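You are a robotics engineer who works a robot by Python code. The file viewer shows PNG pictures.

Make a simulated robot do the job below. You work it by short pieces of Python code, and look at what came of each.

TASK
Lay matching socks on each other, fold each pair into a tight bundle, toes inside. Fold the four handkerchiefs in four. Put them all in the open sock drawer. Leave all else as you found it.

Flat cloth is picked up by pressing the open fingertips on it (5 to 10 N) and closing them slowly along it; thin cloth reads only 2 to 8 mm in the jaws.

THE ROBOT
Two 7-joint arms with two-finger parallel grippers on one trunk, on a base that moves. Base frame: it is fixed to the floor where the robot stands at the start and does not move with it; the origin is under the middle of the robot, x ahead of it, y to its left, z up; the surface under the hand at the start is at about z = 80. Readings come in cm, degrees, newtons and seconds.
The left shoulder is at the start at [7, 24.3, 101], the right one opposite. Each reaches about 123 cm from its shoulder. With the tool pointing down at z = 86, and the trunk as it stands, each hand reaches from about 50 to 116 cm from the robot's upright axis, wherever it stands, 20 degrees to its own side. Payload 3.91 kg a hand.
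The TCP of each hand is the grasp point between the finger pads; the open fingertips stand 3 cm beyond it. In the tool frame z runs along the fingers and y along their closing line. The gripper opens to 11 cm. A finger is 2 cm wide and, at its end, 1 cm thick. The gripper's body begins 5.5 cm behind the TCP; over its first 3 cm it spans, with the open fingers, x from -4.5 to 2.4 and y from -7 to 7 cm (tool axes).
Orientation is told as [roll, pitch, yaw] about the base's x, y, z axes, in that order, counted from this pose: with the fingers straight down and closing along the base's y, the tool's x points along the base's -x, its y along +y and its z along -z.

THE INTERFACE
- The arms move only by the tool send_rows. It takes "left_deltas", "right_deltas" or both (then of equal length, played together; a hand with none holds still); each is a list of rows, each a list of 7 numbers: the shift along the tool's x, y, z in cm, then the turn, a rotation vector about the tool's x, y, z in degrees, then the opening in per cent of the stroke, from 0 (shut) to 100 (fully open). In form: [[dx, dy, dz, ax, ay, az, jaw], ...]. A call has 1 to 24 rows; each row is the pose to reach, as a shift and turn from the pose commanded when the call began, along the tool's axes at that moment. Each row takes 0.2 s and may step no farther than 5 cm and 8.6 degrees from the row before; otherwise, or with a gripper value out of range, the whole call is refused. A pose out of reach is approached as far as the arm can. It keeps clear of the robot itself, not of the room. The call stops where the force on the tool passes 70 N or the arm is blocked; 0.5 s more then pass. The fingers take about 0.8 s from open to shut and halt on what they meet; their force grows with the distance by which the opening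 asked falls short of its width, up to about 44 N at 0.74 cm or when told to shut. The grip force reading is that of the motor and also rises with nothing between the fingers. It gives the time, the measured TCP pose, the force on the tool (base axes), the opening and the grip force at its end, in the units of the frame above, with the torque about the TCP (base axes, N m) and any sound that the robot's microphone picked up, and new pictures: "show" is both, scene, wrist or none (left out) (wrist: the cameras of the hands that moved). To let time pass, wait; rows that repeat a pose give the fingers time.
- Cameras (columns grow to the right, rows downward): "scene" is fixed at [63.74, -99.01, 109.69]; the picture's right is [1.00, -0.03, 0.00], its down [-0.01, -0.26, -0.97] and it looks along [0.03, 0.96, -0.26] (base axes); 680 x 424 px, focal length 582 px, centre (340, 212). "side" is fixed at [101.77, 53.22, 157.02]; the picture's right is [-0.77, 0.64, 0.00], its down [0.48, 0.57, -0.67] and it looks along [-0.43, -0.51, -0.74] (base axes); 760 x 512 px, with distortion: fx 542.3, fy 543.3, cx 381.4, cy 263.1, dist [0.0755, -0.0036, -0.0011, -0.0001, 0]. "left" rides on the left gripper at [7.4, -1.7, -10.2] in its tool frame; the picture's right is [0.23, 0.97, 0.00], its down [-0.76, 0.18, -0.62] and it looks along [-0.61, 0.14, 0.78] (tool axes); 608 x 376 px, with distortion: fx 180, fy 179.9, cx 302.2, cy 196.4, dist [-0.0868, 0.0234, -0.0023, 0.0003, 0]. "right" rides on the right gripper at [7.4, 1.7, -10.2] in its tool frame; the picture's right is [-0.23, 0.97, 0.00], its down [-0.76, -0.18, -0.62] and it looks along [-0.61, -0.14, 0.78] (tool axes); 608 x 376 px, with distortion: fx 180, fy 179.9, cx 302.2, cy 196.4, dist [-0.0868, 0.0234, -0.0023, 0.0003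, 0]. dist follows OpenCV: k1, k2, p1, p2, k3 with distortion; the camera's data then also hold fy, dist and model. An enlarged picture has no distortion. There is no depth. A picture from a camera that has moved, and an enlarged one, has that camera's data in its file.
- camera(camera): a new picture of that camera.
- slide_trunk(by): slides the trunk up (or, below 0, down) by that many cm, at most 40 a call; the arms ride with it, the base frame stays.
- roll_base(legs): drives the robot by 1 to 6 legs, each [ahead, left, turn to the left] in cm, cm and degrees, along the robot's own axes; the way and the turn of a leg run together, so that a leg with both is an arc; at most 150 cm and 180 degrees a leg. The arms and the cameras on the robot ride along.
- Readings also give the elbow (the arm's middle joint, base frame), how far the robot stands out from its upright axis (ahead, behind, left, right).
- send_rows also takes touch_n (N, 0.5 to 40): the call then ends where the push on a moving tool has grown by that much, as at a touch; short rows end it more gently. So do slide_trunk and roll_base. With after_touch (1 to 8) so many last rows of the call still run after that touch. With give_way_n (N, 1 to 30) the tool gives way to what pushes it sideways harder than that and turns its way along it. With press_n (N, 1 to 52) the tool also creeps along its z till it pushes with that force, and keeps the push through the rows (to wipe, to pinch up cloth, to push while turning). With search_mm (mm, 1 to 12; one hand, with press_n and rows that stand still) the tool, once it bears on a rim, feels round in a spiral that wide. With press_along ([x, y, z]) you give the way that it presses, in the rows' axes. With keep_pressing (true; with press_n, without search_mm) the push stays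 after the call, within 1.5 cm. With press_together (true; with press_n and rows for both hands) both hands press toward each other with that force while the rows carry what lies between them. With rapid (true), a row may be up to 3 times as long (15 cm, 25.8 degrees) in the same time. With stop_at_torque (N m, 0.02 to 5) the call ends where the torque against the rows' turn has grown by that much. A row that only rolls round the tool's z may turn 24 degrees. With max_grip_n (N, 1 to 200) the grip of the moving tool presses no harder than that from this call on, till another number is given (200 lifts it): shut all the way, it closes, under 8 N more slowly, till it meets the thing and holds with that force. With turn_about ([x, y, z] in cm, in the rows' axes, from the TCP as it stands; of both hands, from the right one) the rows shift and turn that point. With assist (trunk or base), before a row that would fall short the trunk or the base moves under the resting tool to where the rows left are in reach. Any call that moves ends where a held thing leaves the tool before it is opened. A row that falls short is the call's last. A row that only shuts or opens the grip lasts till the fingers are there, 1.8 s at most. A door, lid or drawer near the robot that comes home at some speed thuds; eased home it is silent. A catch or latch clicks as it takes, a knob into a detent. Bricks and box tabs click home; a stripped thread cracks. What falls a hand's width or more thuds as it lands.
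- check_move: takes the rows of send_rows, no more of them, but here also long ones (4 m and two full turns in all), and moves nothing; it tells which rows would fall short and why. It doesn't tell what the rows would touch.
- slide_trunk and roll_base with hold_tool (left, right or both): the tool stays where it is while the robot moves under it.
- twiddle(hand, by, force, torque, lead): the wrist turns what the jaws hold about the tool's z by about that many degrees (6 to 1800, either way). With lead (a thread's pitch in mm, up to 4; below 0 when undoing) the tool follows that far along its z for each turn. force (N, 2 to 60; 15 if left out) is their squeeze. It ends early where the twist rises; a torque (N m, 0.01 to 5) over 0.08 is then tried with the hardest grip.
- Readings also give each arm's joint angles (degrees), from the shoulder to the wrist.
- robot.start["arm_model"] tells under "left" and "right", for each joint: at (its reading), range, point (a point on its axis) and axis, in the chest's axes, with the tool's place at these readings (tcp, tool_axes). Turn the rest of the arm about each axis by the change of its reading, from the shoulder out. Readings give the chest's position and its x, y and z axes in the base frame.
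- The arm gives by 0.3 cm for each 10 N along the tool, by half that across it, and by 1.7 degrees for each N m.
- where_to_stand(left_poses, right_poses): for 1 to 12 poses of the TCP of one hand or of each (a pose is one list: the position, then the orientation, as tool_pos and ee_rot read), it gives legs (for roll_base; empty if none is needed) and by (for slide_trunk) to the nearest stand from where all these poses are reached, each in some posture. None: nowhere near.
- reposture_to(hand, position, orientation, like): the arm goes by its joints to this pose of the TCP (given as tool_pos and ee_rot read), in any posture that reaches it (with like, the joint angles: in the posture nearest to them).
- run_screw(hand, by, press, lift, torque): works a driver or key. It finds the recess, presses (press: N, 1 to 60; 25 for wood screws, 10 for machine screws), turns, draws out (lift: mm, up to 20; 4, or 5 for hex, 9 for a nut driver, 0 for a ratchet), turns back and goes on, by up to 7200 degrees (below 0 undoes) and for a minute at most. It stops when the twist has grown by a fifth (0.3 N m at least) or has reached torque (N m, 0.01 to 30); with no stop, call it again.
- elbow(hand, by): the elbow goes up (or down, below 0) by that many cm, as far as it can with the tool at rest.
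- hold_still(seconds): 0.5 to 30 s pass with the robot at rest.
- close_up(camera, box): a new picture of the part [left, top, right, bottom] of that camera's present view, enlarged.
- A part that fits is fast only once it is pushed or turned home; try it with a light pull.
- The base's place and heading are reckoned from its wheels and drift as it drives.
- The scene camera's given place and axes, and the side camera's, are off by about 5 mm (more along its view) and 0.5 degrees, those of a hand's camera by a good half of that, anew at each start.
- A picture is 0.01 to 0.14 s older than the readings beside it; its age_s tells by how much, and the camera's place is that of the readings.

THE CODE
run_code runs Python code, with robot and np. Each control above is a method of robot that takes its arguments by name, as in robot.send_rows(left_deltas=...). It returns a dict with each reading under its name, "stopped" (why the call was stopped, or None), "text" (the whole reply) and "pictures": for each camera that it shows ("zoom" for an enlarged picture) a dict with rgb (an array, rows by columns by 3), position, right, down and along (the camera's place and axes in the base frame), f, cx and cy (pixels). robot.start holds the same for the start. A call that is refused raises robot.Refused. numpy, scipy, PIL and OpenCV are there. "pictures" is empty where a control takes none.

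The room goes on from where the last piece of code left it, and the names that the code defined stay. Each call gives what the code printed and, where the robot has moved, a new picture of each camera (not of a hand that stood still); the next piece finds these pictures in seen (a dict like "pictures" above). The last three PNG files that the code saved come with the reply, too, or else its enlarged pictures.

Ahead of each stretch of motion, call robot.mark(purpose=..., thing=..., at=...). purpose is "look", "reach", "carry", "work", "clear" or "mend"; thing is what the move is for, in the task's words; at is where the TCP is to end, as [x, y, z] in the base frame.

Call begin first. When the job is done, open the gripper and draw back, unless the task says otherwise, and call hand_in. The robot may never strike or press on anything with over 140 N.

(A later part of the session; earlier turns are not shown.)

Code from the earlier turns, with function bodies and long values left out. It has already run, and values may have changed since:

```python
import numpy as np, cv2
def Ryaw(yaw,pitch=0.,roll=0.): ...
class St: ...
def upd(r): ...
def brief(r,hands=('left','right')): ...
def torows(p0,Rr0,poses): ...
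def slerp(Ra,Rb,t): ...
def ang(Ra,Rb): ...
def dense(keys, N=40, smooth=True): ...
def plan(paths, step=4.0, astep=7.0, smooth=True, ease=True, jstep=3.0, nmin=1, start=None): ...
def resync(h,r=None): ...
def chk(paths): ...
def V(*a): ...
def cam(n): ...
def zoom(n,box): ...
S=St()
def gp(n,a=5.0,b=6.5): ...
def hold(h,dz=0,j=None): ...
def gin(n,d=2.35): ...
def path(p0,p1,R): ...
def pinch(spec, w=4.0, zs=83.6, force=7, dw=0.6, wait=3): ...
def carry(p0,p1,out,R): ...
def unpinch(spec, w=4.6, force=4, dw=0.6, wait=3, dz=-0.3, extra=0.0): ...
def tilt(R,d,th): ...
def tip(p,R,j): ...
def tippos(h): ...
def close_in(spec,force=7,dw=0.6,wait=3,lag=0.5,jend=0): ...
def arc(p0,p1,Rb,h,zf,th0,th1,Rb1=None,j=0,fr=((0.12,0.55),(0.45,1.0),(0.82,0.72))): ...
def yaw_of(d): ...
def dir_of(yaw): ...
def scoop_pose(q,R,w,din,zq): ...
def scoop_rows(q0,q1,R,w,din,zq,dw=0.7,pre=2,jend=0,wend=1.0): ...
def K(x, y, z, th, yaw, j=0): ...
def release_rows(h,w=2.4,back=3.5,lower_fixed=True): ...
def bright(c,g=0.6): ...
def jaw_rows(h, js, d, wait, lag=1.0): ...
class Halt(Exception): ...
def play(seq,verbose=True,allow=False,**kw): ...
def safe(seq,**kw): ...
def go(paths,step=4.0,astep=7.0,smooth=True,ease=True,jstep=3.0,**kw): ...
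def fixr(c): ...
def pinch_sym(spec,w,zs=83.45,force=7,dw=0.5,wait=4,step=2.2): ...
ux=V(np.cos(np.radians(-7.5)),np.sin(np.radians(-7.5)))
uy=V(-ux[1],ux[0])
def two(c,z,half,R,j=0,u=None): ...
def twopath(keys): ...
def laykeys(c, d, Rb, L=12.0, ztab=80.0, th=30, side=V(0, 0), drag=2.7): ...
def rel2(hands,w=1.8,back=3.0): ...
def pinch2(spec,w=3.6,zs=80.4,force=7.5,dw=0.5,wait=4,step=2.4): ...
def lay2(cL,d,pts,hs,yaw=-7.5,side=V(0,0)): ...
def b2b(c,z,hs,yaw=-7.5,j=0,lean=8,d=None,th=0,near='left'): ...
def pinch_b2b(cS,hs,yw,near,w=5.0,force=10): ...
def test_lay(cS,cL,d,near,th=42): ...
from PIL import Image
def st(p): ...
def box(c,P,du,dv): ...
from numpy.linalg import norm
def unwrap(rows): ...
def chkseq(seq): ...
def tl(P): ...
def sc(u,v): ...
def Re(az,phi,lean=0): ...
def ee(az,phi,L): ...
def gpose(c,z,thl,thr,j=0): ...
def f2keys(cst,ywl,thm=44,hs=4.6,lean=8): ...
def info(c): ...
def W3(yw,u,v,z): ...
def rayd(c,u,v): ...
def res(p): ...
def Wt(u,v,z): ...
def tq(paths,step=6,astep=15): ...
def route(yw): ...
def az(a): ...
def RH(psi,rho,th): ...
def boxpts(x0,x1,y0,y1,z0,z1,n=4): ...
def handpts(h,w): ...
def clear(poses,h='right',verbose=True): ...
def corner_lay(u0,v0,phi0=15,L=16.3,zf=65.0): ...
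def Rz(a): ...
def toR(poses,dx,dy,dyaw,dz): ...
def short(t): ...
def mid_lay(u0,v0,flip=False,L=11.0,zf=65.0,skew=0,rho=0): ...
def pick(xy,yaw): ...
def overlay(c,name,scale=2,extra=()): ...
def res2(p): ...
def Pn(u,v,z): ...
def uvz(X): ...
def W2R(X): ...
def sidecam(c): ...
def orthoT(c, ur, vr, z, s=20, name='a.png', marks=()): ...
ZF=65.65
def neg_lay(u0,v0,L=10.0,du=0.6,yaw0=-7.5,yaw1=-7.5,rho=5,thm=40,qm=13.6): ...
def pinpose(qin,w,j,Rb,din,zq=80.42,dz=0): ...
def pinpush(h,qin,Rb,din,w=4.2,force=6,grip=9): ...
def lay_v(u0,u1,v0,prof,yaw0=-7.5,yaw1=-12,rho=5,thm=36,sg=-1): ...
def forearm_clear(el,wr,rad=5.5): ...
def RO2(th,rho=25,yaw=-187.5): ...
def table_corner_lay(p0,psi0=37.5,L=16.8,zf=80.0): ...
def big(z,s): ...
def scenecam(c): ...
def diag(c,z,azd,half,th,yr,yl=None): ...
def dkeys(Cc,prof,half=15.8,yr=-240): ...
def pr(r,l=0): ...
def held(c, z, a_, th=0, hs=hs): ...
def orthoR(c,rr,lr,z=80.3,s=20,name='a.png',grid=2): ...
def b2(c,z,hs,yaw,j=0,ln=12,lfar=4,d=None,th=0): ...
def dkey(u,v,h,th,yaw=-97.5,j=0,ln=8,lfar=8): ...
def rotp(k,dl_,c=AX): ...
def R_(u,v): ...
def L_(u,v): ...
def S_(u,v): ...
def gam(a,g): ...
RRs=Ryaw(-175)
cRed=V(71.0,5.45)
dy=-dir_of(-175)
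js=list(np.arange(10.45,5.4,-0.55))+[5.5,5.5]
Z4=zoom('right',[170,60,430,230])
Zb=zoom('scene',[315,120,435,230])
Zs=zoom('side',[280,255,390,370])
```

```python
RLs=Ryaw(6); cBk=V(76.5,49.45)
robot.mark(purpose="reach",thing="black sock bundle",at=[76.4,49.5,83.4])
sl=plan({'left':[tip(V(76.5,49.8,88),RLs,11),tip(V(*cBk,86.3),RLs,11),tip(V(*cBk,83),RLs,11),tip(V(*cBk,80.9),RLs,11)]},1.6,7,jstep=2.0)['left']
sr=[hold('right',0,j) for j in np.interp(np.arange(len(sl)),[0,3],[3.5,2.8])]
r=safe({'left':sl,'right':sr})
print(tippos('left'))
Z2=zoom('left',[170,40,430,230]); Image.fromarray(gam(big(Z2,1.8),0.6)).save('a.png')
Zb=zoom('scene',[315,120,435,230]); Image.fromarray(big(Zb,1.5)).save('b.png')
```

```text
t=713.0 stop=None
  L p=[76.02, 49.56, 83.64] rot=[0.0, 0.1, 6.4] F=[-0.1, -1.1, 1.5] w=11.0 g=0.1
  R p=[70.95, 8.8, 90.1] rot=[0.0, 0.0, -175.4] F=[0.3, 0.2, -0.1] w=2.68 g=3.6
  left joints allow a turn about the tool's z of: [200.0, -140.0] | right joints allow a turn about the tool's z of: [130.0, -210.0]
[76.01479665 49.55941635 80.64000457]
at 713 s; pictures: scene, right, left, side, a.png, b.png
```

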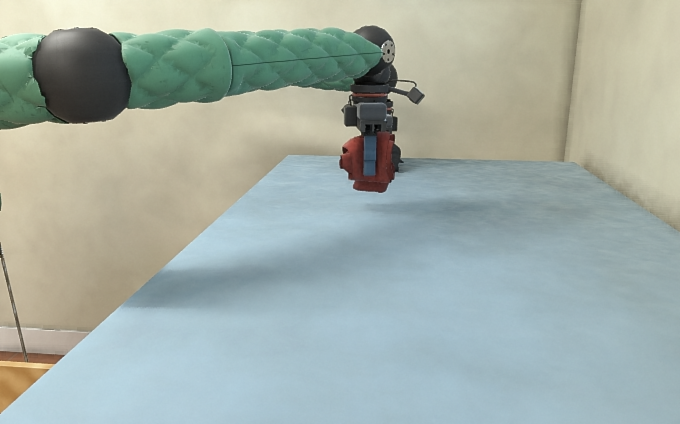

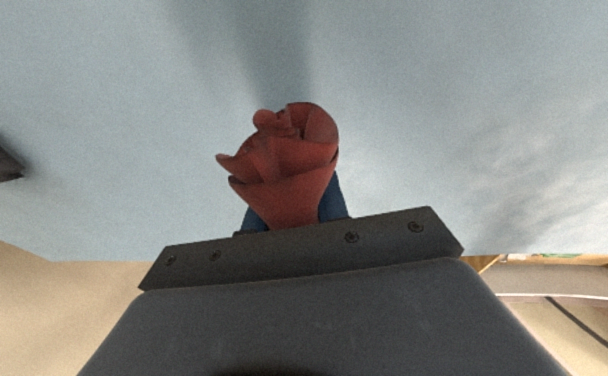

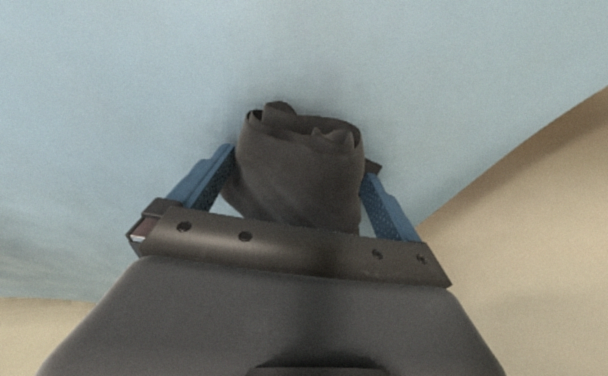

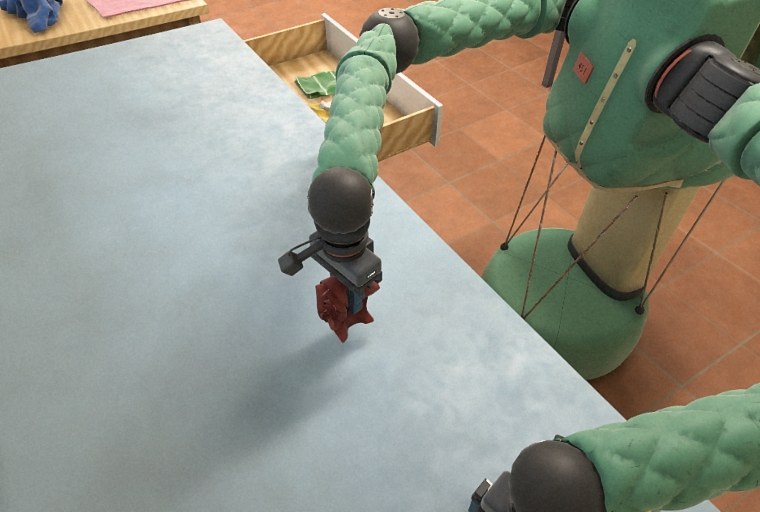

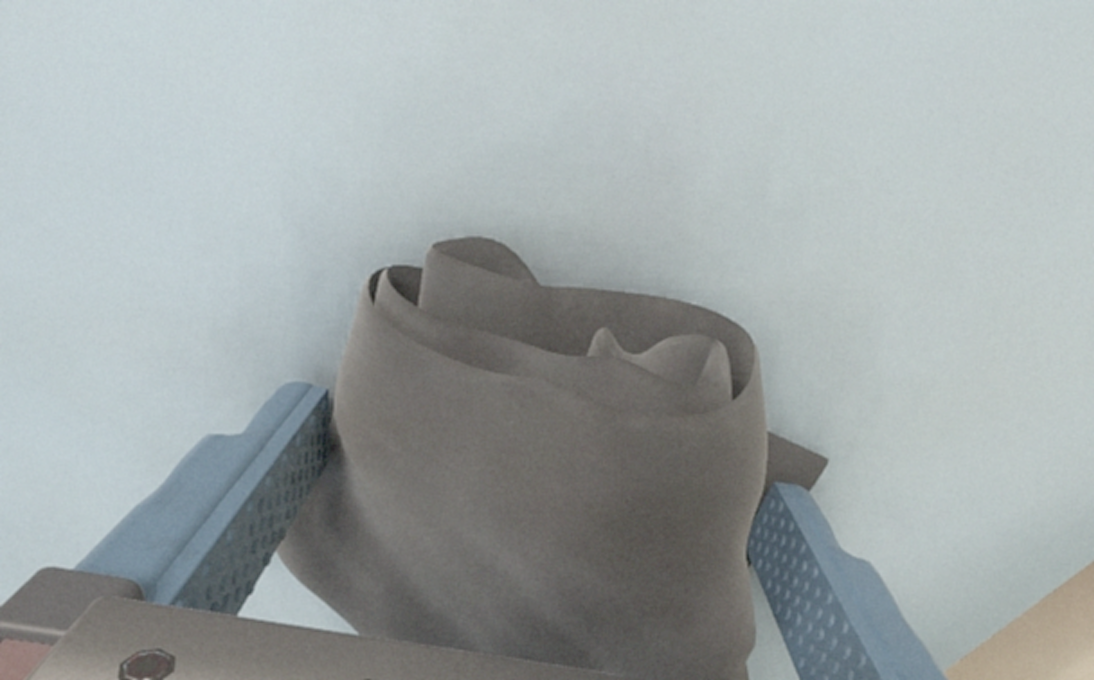

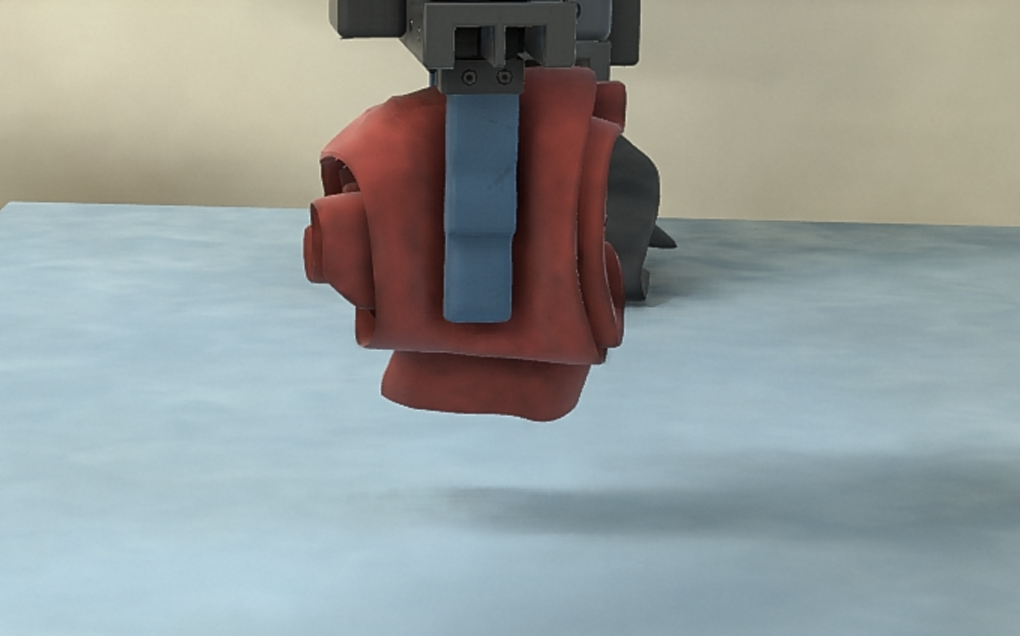

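```python
dyl=dir_of(6)
js=list(np.arange(10.45,3.1,-0.55))+[3.0,3.0]
r=play({'left':jaw_rows('left',js,dyl,4)},press_n=4)
robot.mark(purpose="carry",thing="black sock bundle",at=list(np.round(V(*Wt(22,-45,0)[:2],ZF+4),1)))
r=go({'left':[hold('left',2),hold('left',8)]},step=1.6)
Z2=zoom('left',[170,40,430,230]); Image.fromarray(gam(big(Z2,1.8),0.6)).save('a.png')
Z4=zoom('right',[0,90,120,200]); Image.fromarray(gam(big(Z4,1.5),0.6)).save('b.png')
```

```text
t=717.6 stop=None
  L p=[75.66, 53.46, 83.4] rot=[-0.5, -0.2, 6.1] F=[-0.1, -2.3, 5.5] w=3.06 g=4.5
  left joints allow a turn about the tool's z of: [190.0, -140.0]
t=719.9 stop=None
  L p=[75.67, 53.49, 91.26] rot=[-0.3, -0.1, 6.1] F=[0.0, -0.7, 0.0] w=3.01 g=3.6
  left joints allow a turn about the tool's z of: [190.0, -140.0]
at 721 s; pictures: scene, left, side, a.png, b.png
```

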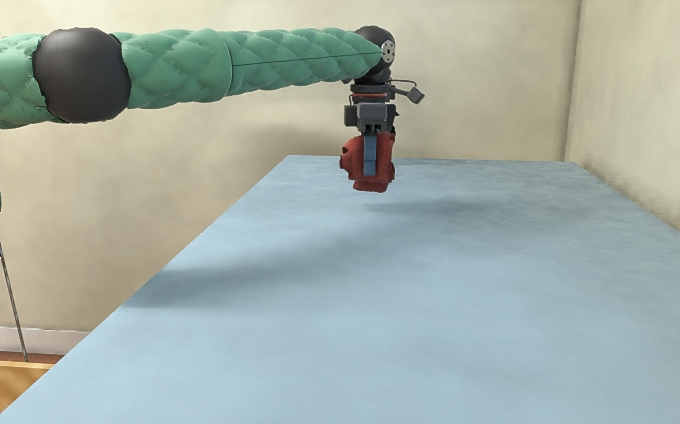

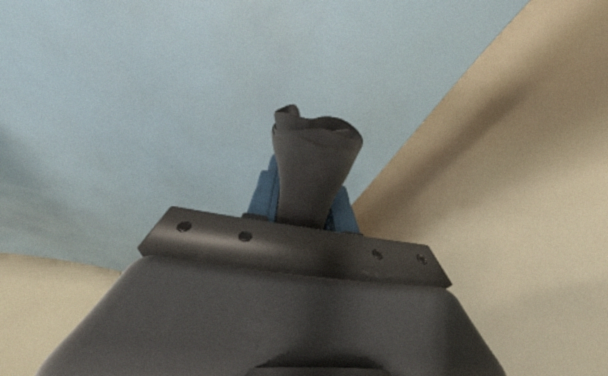

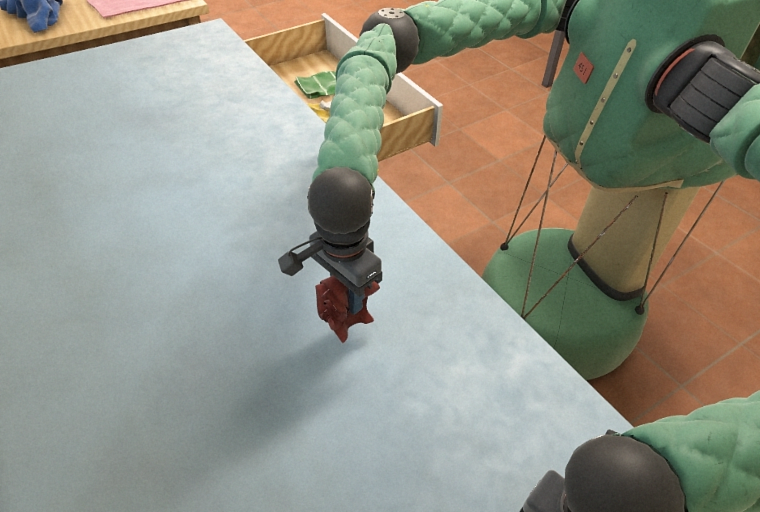

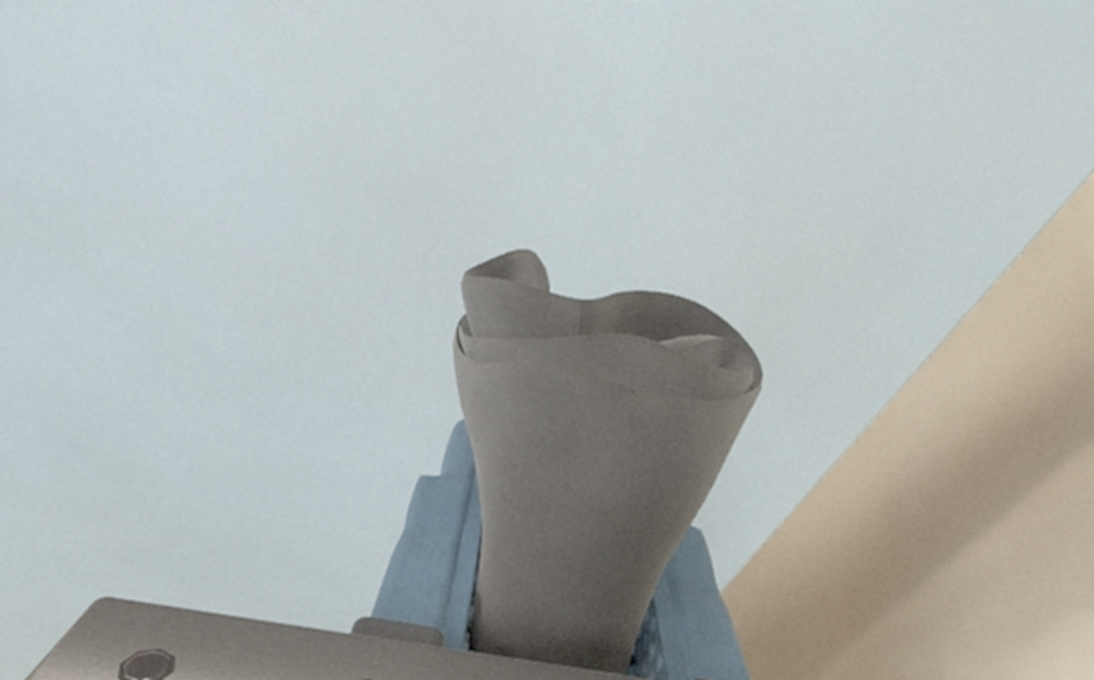

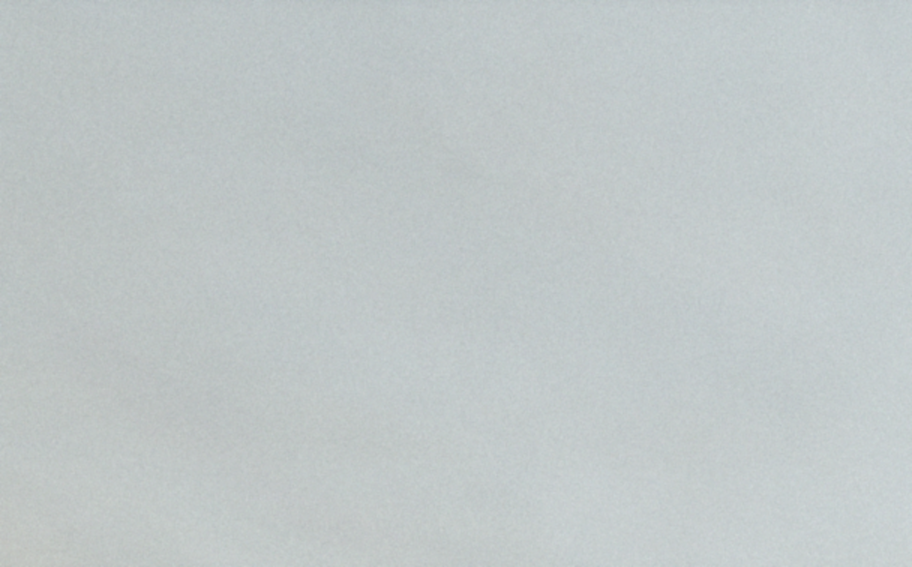

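```python
Rr=Ryaw(-97.5); Rl=Ryaw(-7.5); jr=S.cj['right']; jl=S.cj['left']; print(jr,jl)
P={'right':[tip(V(66,-4,93.5),Ryaw(-168),jr),tip(V(46,-46,95),Ryaw(-138),jr),tip(V(20,-83,90),Ryaw(-106),jr),tip(Wt(24,-90,ZF+15),Rr,jr)],
   'left':[tip(V(72,40,94.5),Ryaw(4),jl),tip(V(52,-4,96),Ryaw(-1),jl),tip(V(23,-40,90.5),Ryaw(-6),jl),tip(Wt(21,-44.5,ZF+16),Rl,jl)]}
fin={'right':[tip(Wt(24.3,-90.3,ZF+4.3),Rr,jr),tip(Wt(27.6,-90.3,ZF+1.3),Rr,jr),tip(Wt(26.1,-90.3,ZF+1.3),Rr,8.7)],
     'left':[tip(Wt(21,-44,ZF+4.5),Rl,jl),tip(Wt(21,-47.5,ZF+1.3),Rl,jl),tip(Wt(21,-46,ZF+1.3),Rl,9)]}
ok,t=tq({h:P[h]+fin[h] for h in P},7,15); print(ok,t)
for h in P: clear(fin[h],h)
seq=plan(P,3.7,6); print(len(seq['left']))
for h in seq: clear(seq[h],h)
print(min(norm(a[0]-b[0]) for a,b in zip(seq['left'],seq['right'])))
if ok:
    robot.mark(purpose="carry",thing="both sock bundles into the drawer",at=list(np.round(fin['right'][1][0],1)))
    r=safe(seq); print(r['left_elbow'],r['right_elbow'],S.q)
    cl=cam('left'); cr=fixr(cam('right'))
    orthoT(cl,(6,48),(-66,-26),ZF,s=18,name='a.png'); orthoT(cr,(6,48),(-104,-64),ZF,s=18,name='b.png')
    Z3=zoom('side',[250,0,460,170]); Image.fromarray(big(Z3,1.5)).save('c.png')
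```

```text
2.8 3.0
True 
{'table': (9.1, 'body', 1), 'front': (5.2, 'body', 0), 'near': (44.8, 'cam', 2), 'far': (1.4, 'body', 2), 'floor': (4.3, 'fing', 2)}
{'table': (18.2, 'body', 0), 'front': (1.7, 'cam', 2), 'near': (3.2, 'body', 2), 'far': (41.7, 'body', 1), 'floor': (4.3, 'fing', 2)}
36
{'table': (11.8, 'fing', 0), 'front': (11.1, 'fing', 35), 'near': (22.7, 'fing', 16), 'floor': (18.0, 'fing', 35), 'far': (9.7, 'fing', 35)}
{'table': (12.8, 'fing', 0), 'near': (10.8, 'fing', 35), 'floor': (19.0, 'fing', 35), 'front': (11.1, 'fing', 35), 'far': (47.1, 'body', 35)}
42.27160258629773
  !! off right [24.55 31.85 13.82] 29.8
  !! off left [26.88 28.16 13.12] 5.1
t=727.5 stop=stopped in row 6 (left hand): the held thing left the tool; the commanded pose is now the measured one
  R p=[36.6, -60.51, 97.47] rot=[0.2, -0.2, -127.3] F=[0.4, 0.3, -0.3] w=2.64 g=2.7
  L p=[41.89, -18.7, 97.77] rot=[0.7, 0.2, -2.5] F=[0.1, -0.6, 0.1] w=3.01 g=2.9
  left joints allow a turn about the tool's z of: [270.0, -110.0] | right joints allow a turn about the tool's z of: [200.0, -140.0] | stopped in row 6 (left hand): the held thing left the tool; the commanded pose is now the measured one
Traceback (most recent call last):
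  File "code220", line 14, in <module>
    r=safe(seq); print(r['left_elbow'],r['right_elbow'],S.q)
  File "code36", line 31, in safe
    return play(seq,**kw)
  File "code36", line 19, in play
    raise Halt()
Halt
at 728 s; pictures: scene, right, left, side
```

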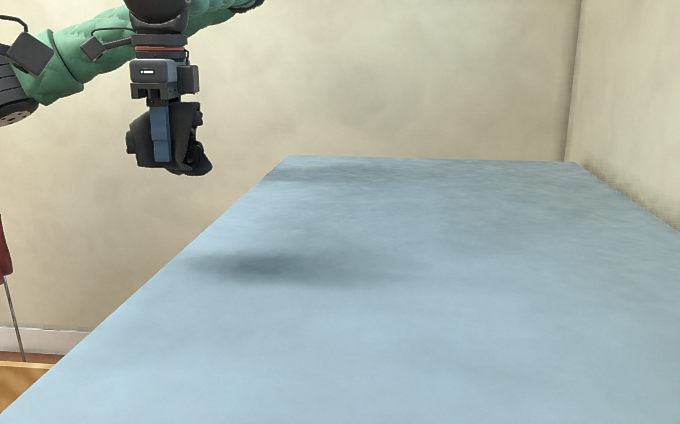

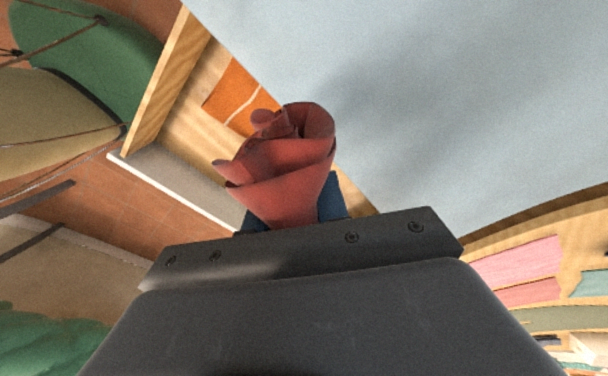

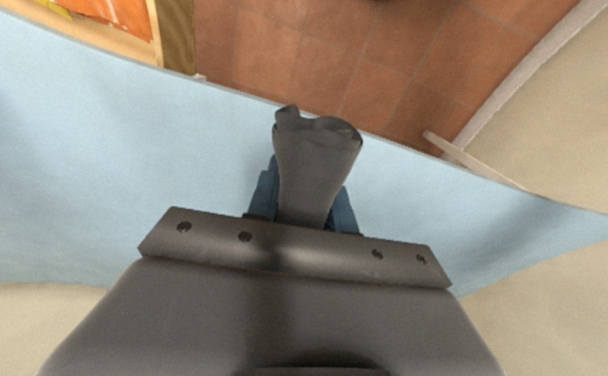

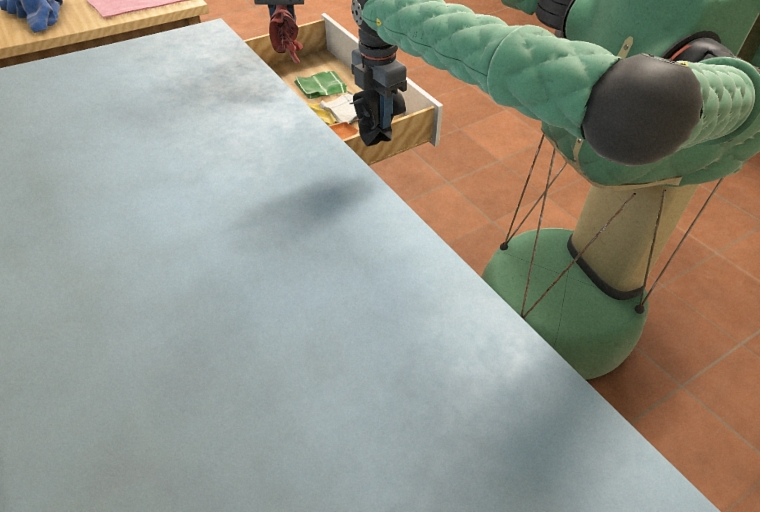

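```python
Zb=zoom('scene',[105,85,235,190]); Image.fromarray(gam(big(Zb,1.6),0.6)).save('a.png')
Z3=zoom('side',[340,80,420,160]); Image.fromarray(gam(big(Z3,1.4),0.55)).save('b.png')
Z3=zoom('side',[250,0,330,75]); Image.fromarray(gam(big(Z3,1.4),0.7)).save('c.png')
print(S.cj,S.cp)
```

```text
{'left': 3.01, 'right': 2.64} {'left': array([ 41.89, -18.7 ,  97.77]), 'right': array([ 36.6 , -60.51,  97.47])}
at 730 s; pictures: a.png, b.png, c.png
```

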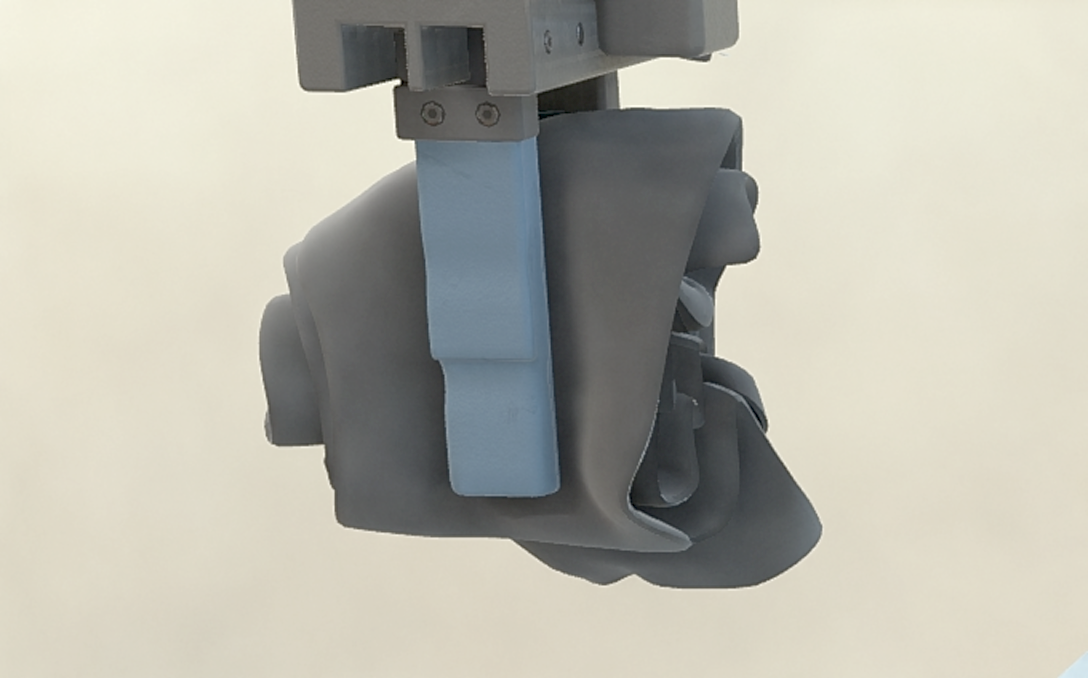

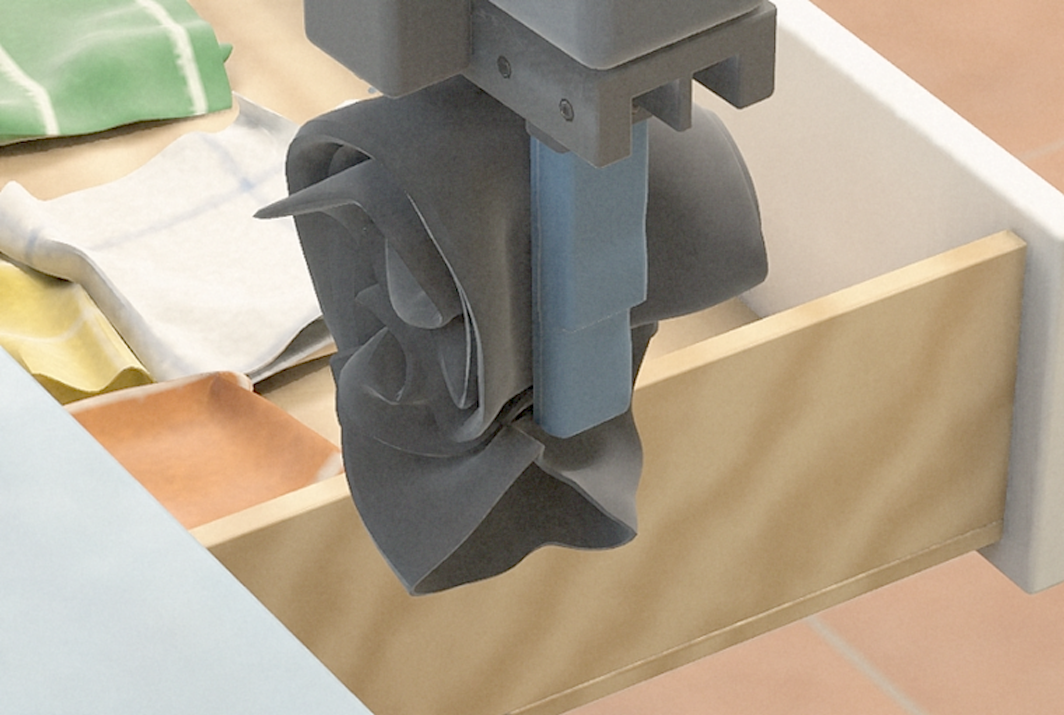

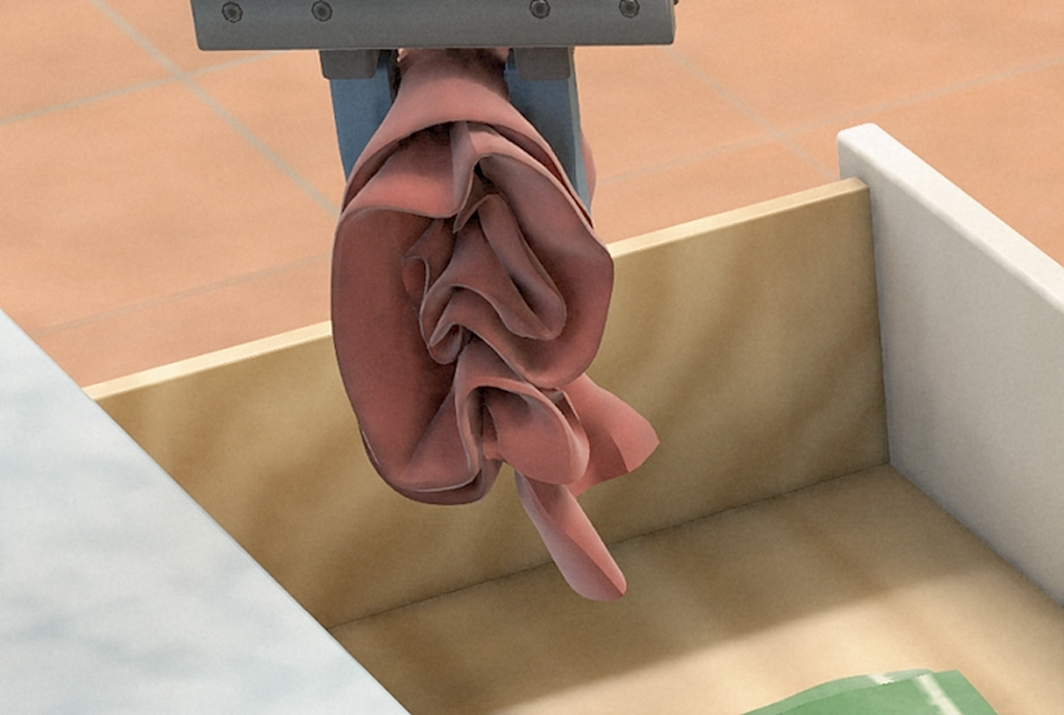

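```python
jr,jl=2.3,2.6
P={'right':[tip(V(30,-71,93.3),Ryaw(-118),jr),tip(V(19,-85,89),Ryaw(-105),jr),tip(Wt(24,-90,ZF+15),Rr,jr)],
   'left':[tip(V(34,-29,93.5),Ryaw(-4),jl),tip(V(22,-41,89.5),Ryaw(-6),jl),tip(Wt(21,-44.5,ZF+16),Rl,jl)]}
seq=plan(P,3.3,6)
for h,j in (('right',jr),('left',jl)): seq[h]=[(p,R,j) for p,R,_ in seq[h]]
r=safe(seq); print(r['left_elbow'],r['right_elbow'],S.q)
cl=cam('left'); cr=fixr(cam('right'))
orthoT(cl,(6,48),(-66,-26),ZF,s=18,name='a.png'); orthoT(cr,(6,48),(-104,-64),ZF,s=18,name='b.png')
Z3=zoom('side',[250,0,460,170]); Image.fromarray(big(Z3,1.5)).save('c.png')
```

```text
t=733.7 stop=None
  R p=[12.12, -92.16, 83.73] rot=[-0.1, 0.1, -97.6] F=[0.4, 0.1, -0.2] w=2.35 g=4.1
  L p=[15.09, -46.74, 84.58] rot=[-0.3, -0.1, -7.4] F=[0.0, -0.7, 0.4] w=2.64 g=5.8
  left joints allow a turn about the tool's z of: [290.0, -60.0] | right joints allow a turn about the tool's z of: [270.0, -70.0]
[37.8, -4.0, 119.5] [-35.3, -74.1, 101.4] {'left': [111.2, -9.2, -103.0, 100.4, 107.9, -70.4, 116.3], 'right': [88.8, 90.0, -86.0, 93.5, -90.2, 92.5, -98.2]}
at 735 s; pictures: scene, right, left, side, a.png, b.png, c.png
```

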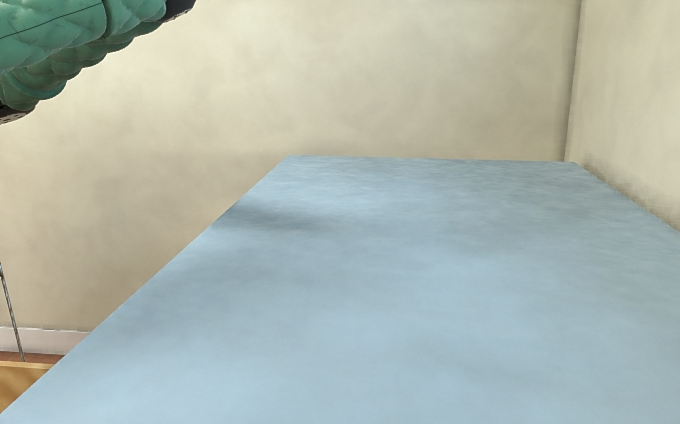

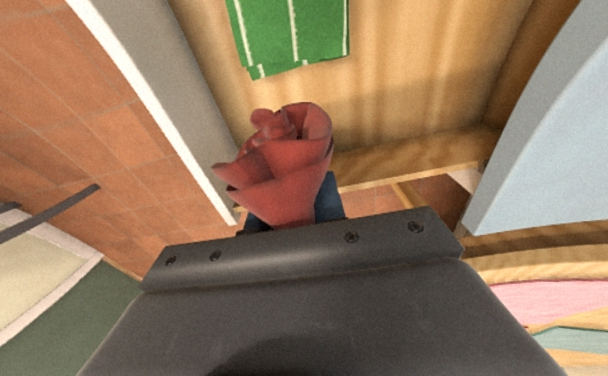

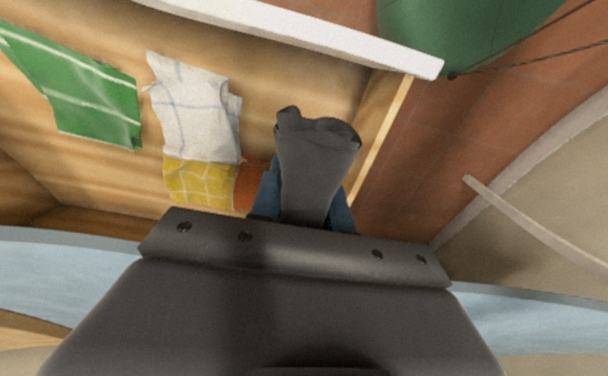

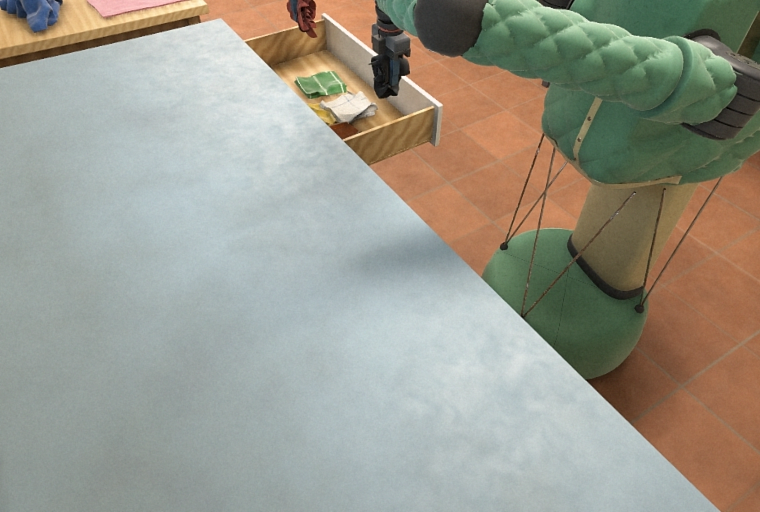

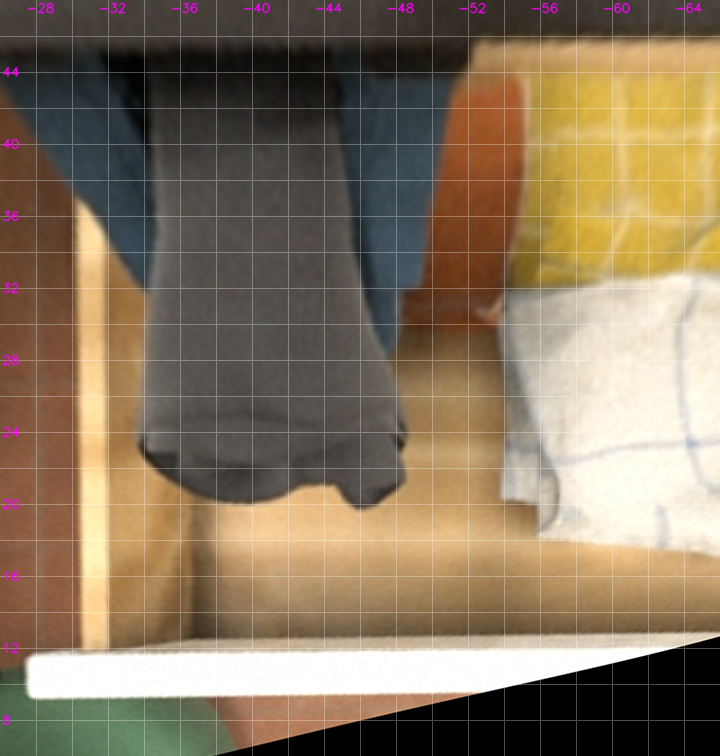

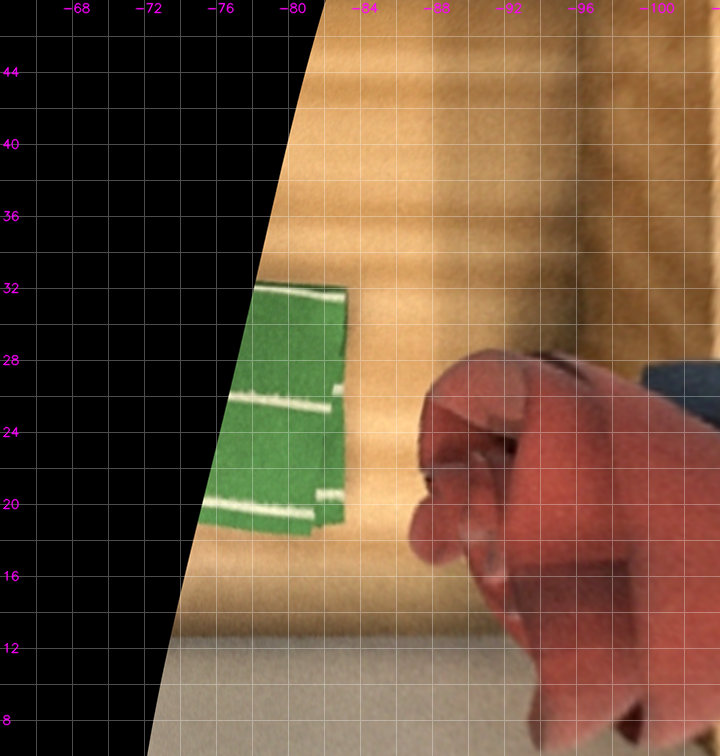

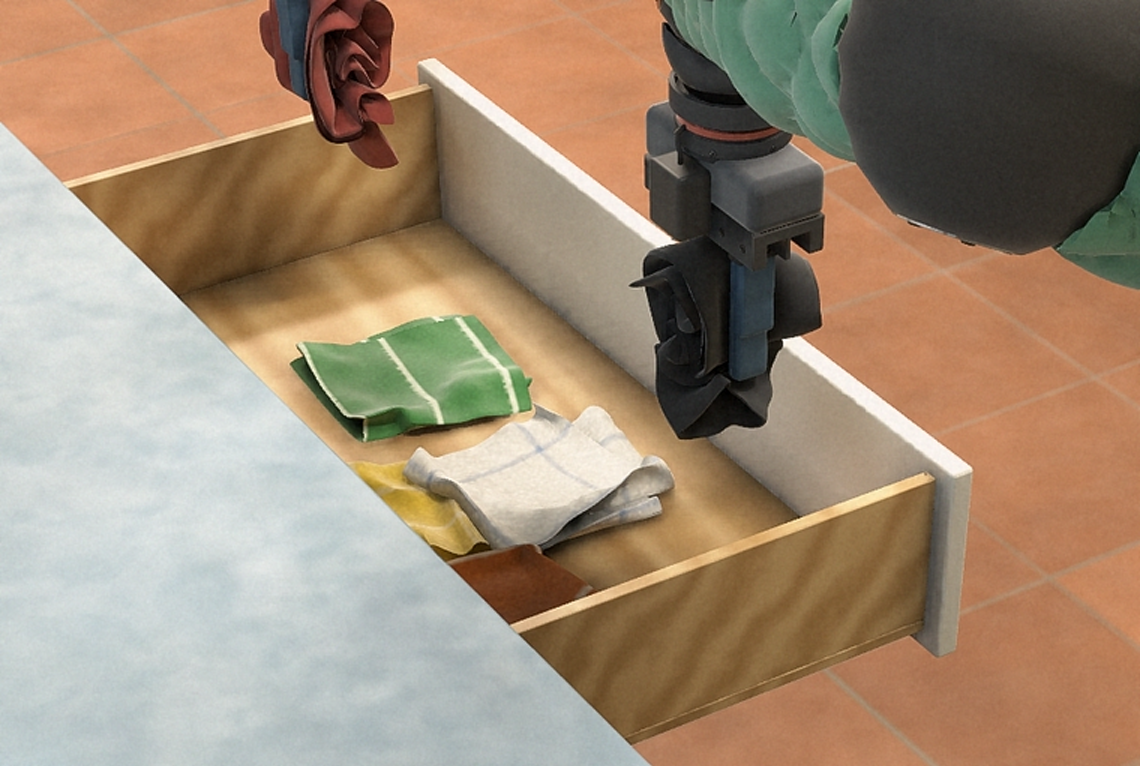

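```python
vr=-89.8; ul=21.3
fin={'right':[tip(Wt(24,vr,ZF+8),Rr,jr),tip(Wt(24.3,vr,ZF+4.2),Rr,jr),tip(Wt(26,vr,ZF+2.6),Rr,jr),tip(Wt(27.4,vr,ZF+1.3),Rr,jr)],
     'left':[tip(Wt(ul,-45,ZF+8),Rl,jl),tip(Wt(ul,-45.3,ZF+3.6),Rl,jl),tip(Wt(ul,-46.5,ZF+2.2),Rl,jl),tip(Wt(ul,-47.8,ZF+1.2),Rl,jl)]}
seq=plan(fin,1.8,6)
for h in seq: clear(seq[h],h)
r=safe(seq); print(r['left_elbow'],r['right_elbow'],S.q)
for h in ('left','right'): print(h,np.round(uvz(tippos(h))-V(0,0,ZF),1),forearm_clear(V(*r[h+'_elbow']),tippos(h)-22*S.R[h][:,2]))
Z3=zoom('side',[260,10,440,160]); Image.fromarray(gam(big(Z3,1.6),0.8)).save('c.png')
Z2=zoom('left',[170,50,430,230]); Z4=zoom('right',[170,50,430,230]); Image.fromarray(gam(big({'rgb':np.vstack([Z2['rgb'],Z4['rgb']])},1.5),0.7)).save('b.png')
```

```text
{'table': (9.3, 'body', 10), 'front': (5.2, 'body', 7), 'near': (44.3, 'cam', 10), 'far': (1.9, 'body', 10), 'floor': (4.3, 'fing', 10)}
{'table': (17.9, 'body', 6), 'front': (1.6, 'cam', 10), 'near': (3.5, 'body', 7), 'far': (41.4, 'body', 10), 'floor': (4.2, 'fing', 10)}
t=741.0 stop=None
  R p=[15.56, -92.38, 70.06] rot=[-0.1, 0.1, -97.6] F=[0.4, 0.6, 0.5] w=2.35 g=4.4
  L p=[14.99, -50.03, 69.85] rot=[-0.1, 0.0, -7.4] F=[0.0, -0.8, 0.6] w=2.64 g=6.2
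  left joints allow a turn about the tool's z of: [280.0, -60.0] | right joints allow a turn about the tool's z of: [270.0, -70.0]
[36.8, -9.5, 110.5] [-31.2, -75.01, 99.6] {'left': [102.1, -15.4, -112.0, 93.9, 100.4, -64.0, 116.8], 'right': [79.7, 85.3, -90.5, 89.3, -91.1, 78.9, -97.6]}
left [ 21.4 -47.7   1.2] {'table': (23.1, [24.8, -38.7, 93.3]), 'front': (15.3, [21.4, -47.6, 88.8]), 'near': (17.4, [22.5, -44.6, 90.3]), 'far': (50.4, [21.4, -47.6, 88.8]), 'floor': (23.1, [21.4, -47.6, 88.8])}
right [ 27.5 -89.6   1.4] {'table': (18.6, [27.5, -89.6, 89.1]), 'front': (15.6, [15.8, -86.9, 91.6]), 'near': (52.4, [4.0, -84.2, 94.1]), 'far': (15.3, [27.5, -89.6, 89.1]), 'floor': (23.4, [27.5, -89.6, 89.1])}
at 742 s; pictures: scene, right, left, side, c.png, b.png
```

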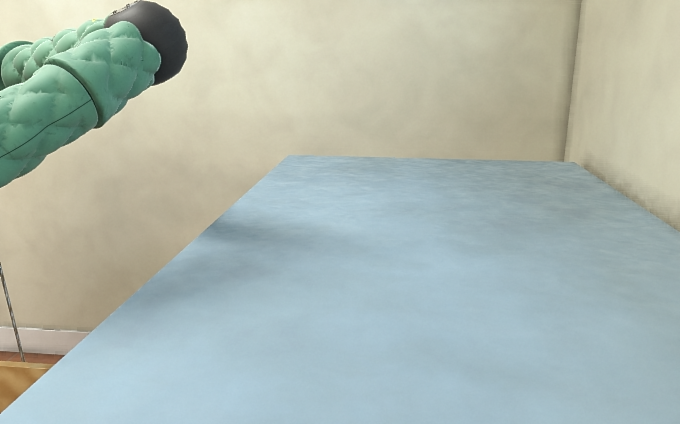

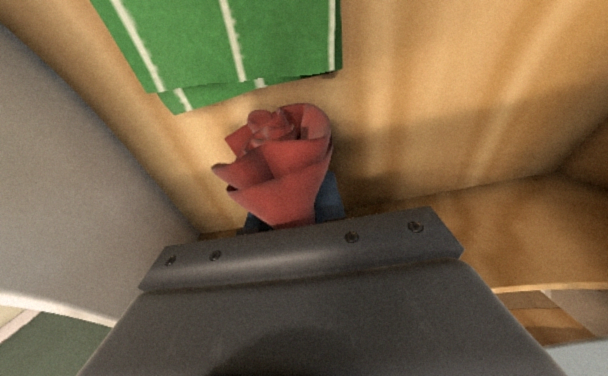

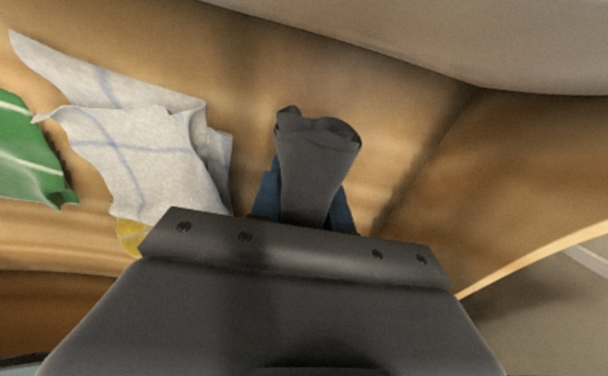

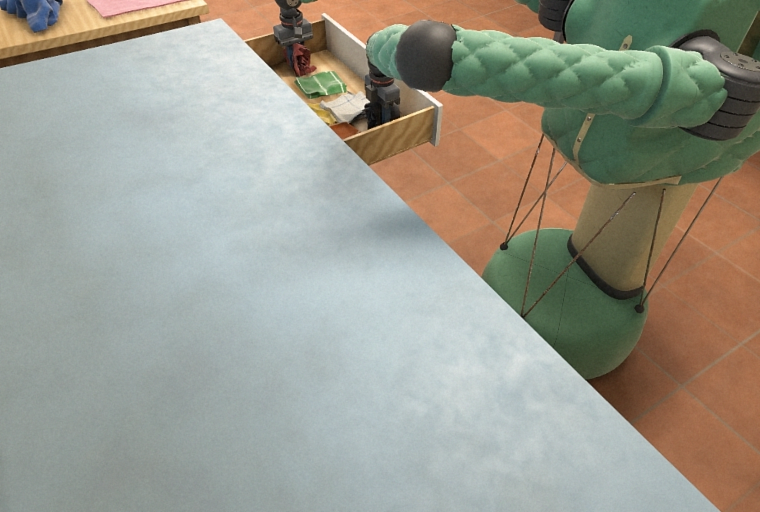

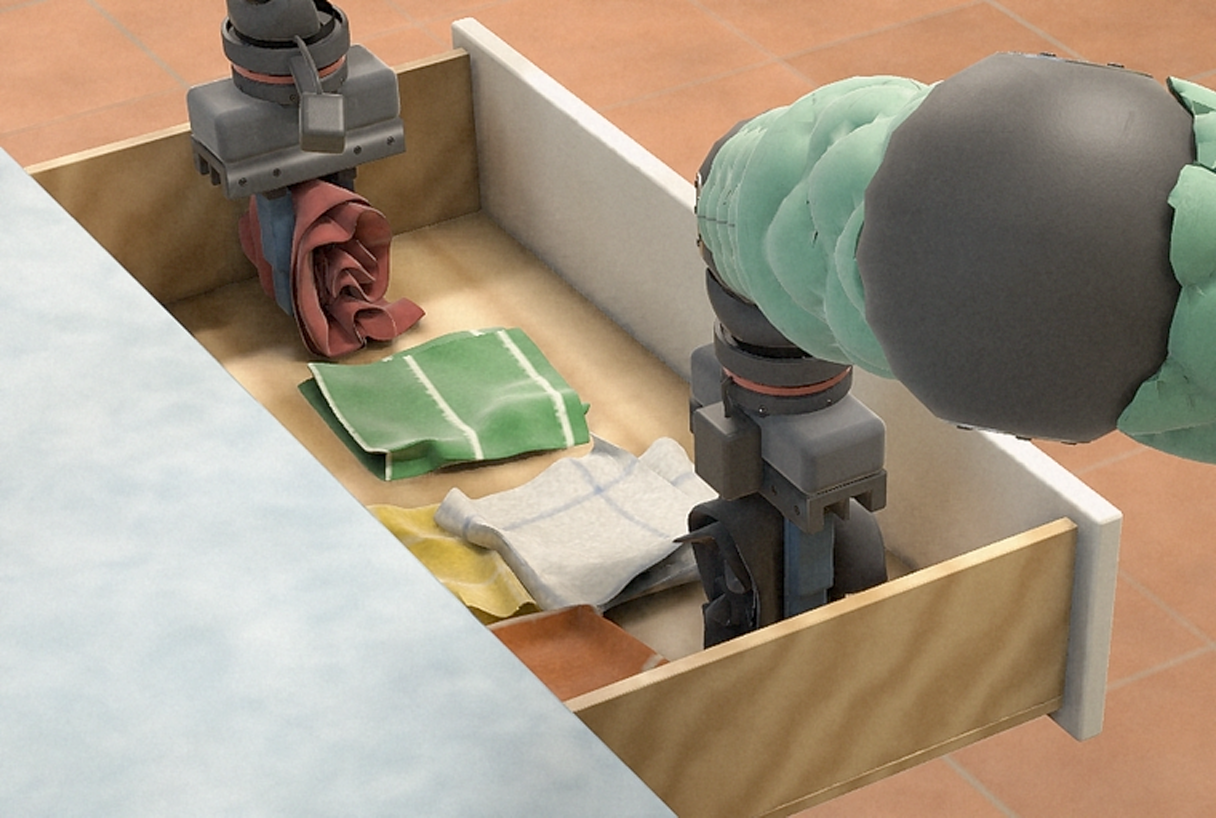

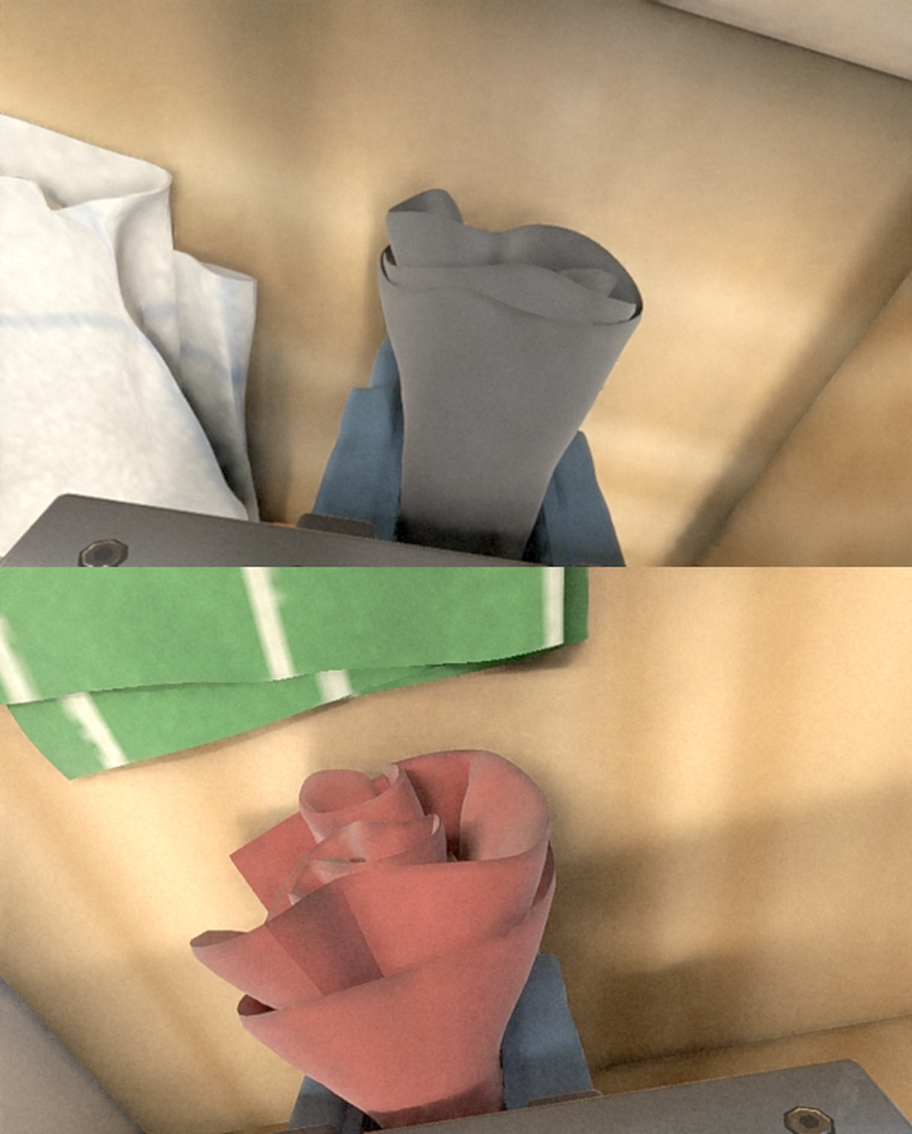

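```python
robot.mark(purpose="clear",thing="both sock bundles",at=list(np.round(tip(Wt(25.5,vr,ZF+16),Rr,0)[0],1)))
rr=jaw_rows('right',list(np.linspace(3.0,8.8,9))+[8.8],-0.58*ux,0)
rl=jaw_rows('left',list(np.linspace(3.3,9.1,9))+[9.1],0.58*uy,0)
clear(rr,'right'); clear(rl,'left')
r=play({'right':rr,'left':rl})
Z3=zoom('side',[260,10,440,160]); Image.fromarray(gam(big(Z3,1.6),0.8)).save('c.png')
Z2=zoom('left',[170,50,430,230]); Z4=zoom('right',[170,50,430,230]); Image.fromarray(gam(big({'rgb':np.vstack([Z2['rgb'],Z4['rgb']])},1.5),0.7)).save('b.png')
```

```text
{'table': (9.3, 'body', 0), 'front': (6.0, 'body', 9), 'near': (44.3, 'cam', 9), 'far': (1.9, 'body', 9), 'floor': (4.3, 'fing', 9)}
{'table': (17.9, 'body', 0), 'front': (1.6, 'cam', 9), 'near': (3.1, 'body', 9), 'far': (41.4, 'body', 0), 'floor': (4.2, 'fing', 0)}
t=745.8 stop=None
  R p=[13.68, -92.15, 70.04] rot=[0.0, 0.2, -97.4] F=[0.6, 0.0, 0.2] w=8.84 g=0.1
  L p=[15.23, -48.18, 69.8] rot=[-0.1, 0.3, -7.3] F=[0.0, -0.9, 0.5] w=9.11 g=0.0
  left joints allow a turn about the tool's z of: [290.0, -60.0] | right joints allow a turn about the tool's z of: [270.0, -70.0]
at 747 s; pictures: scene, right, left, side, c.png, b.png
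```

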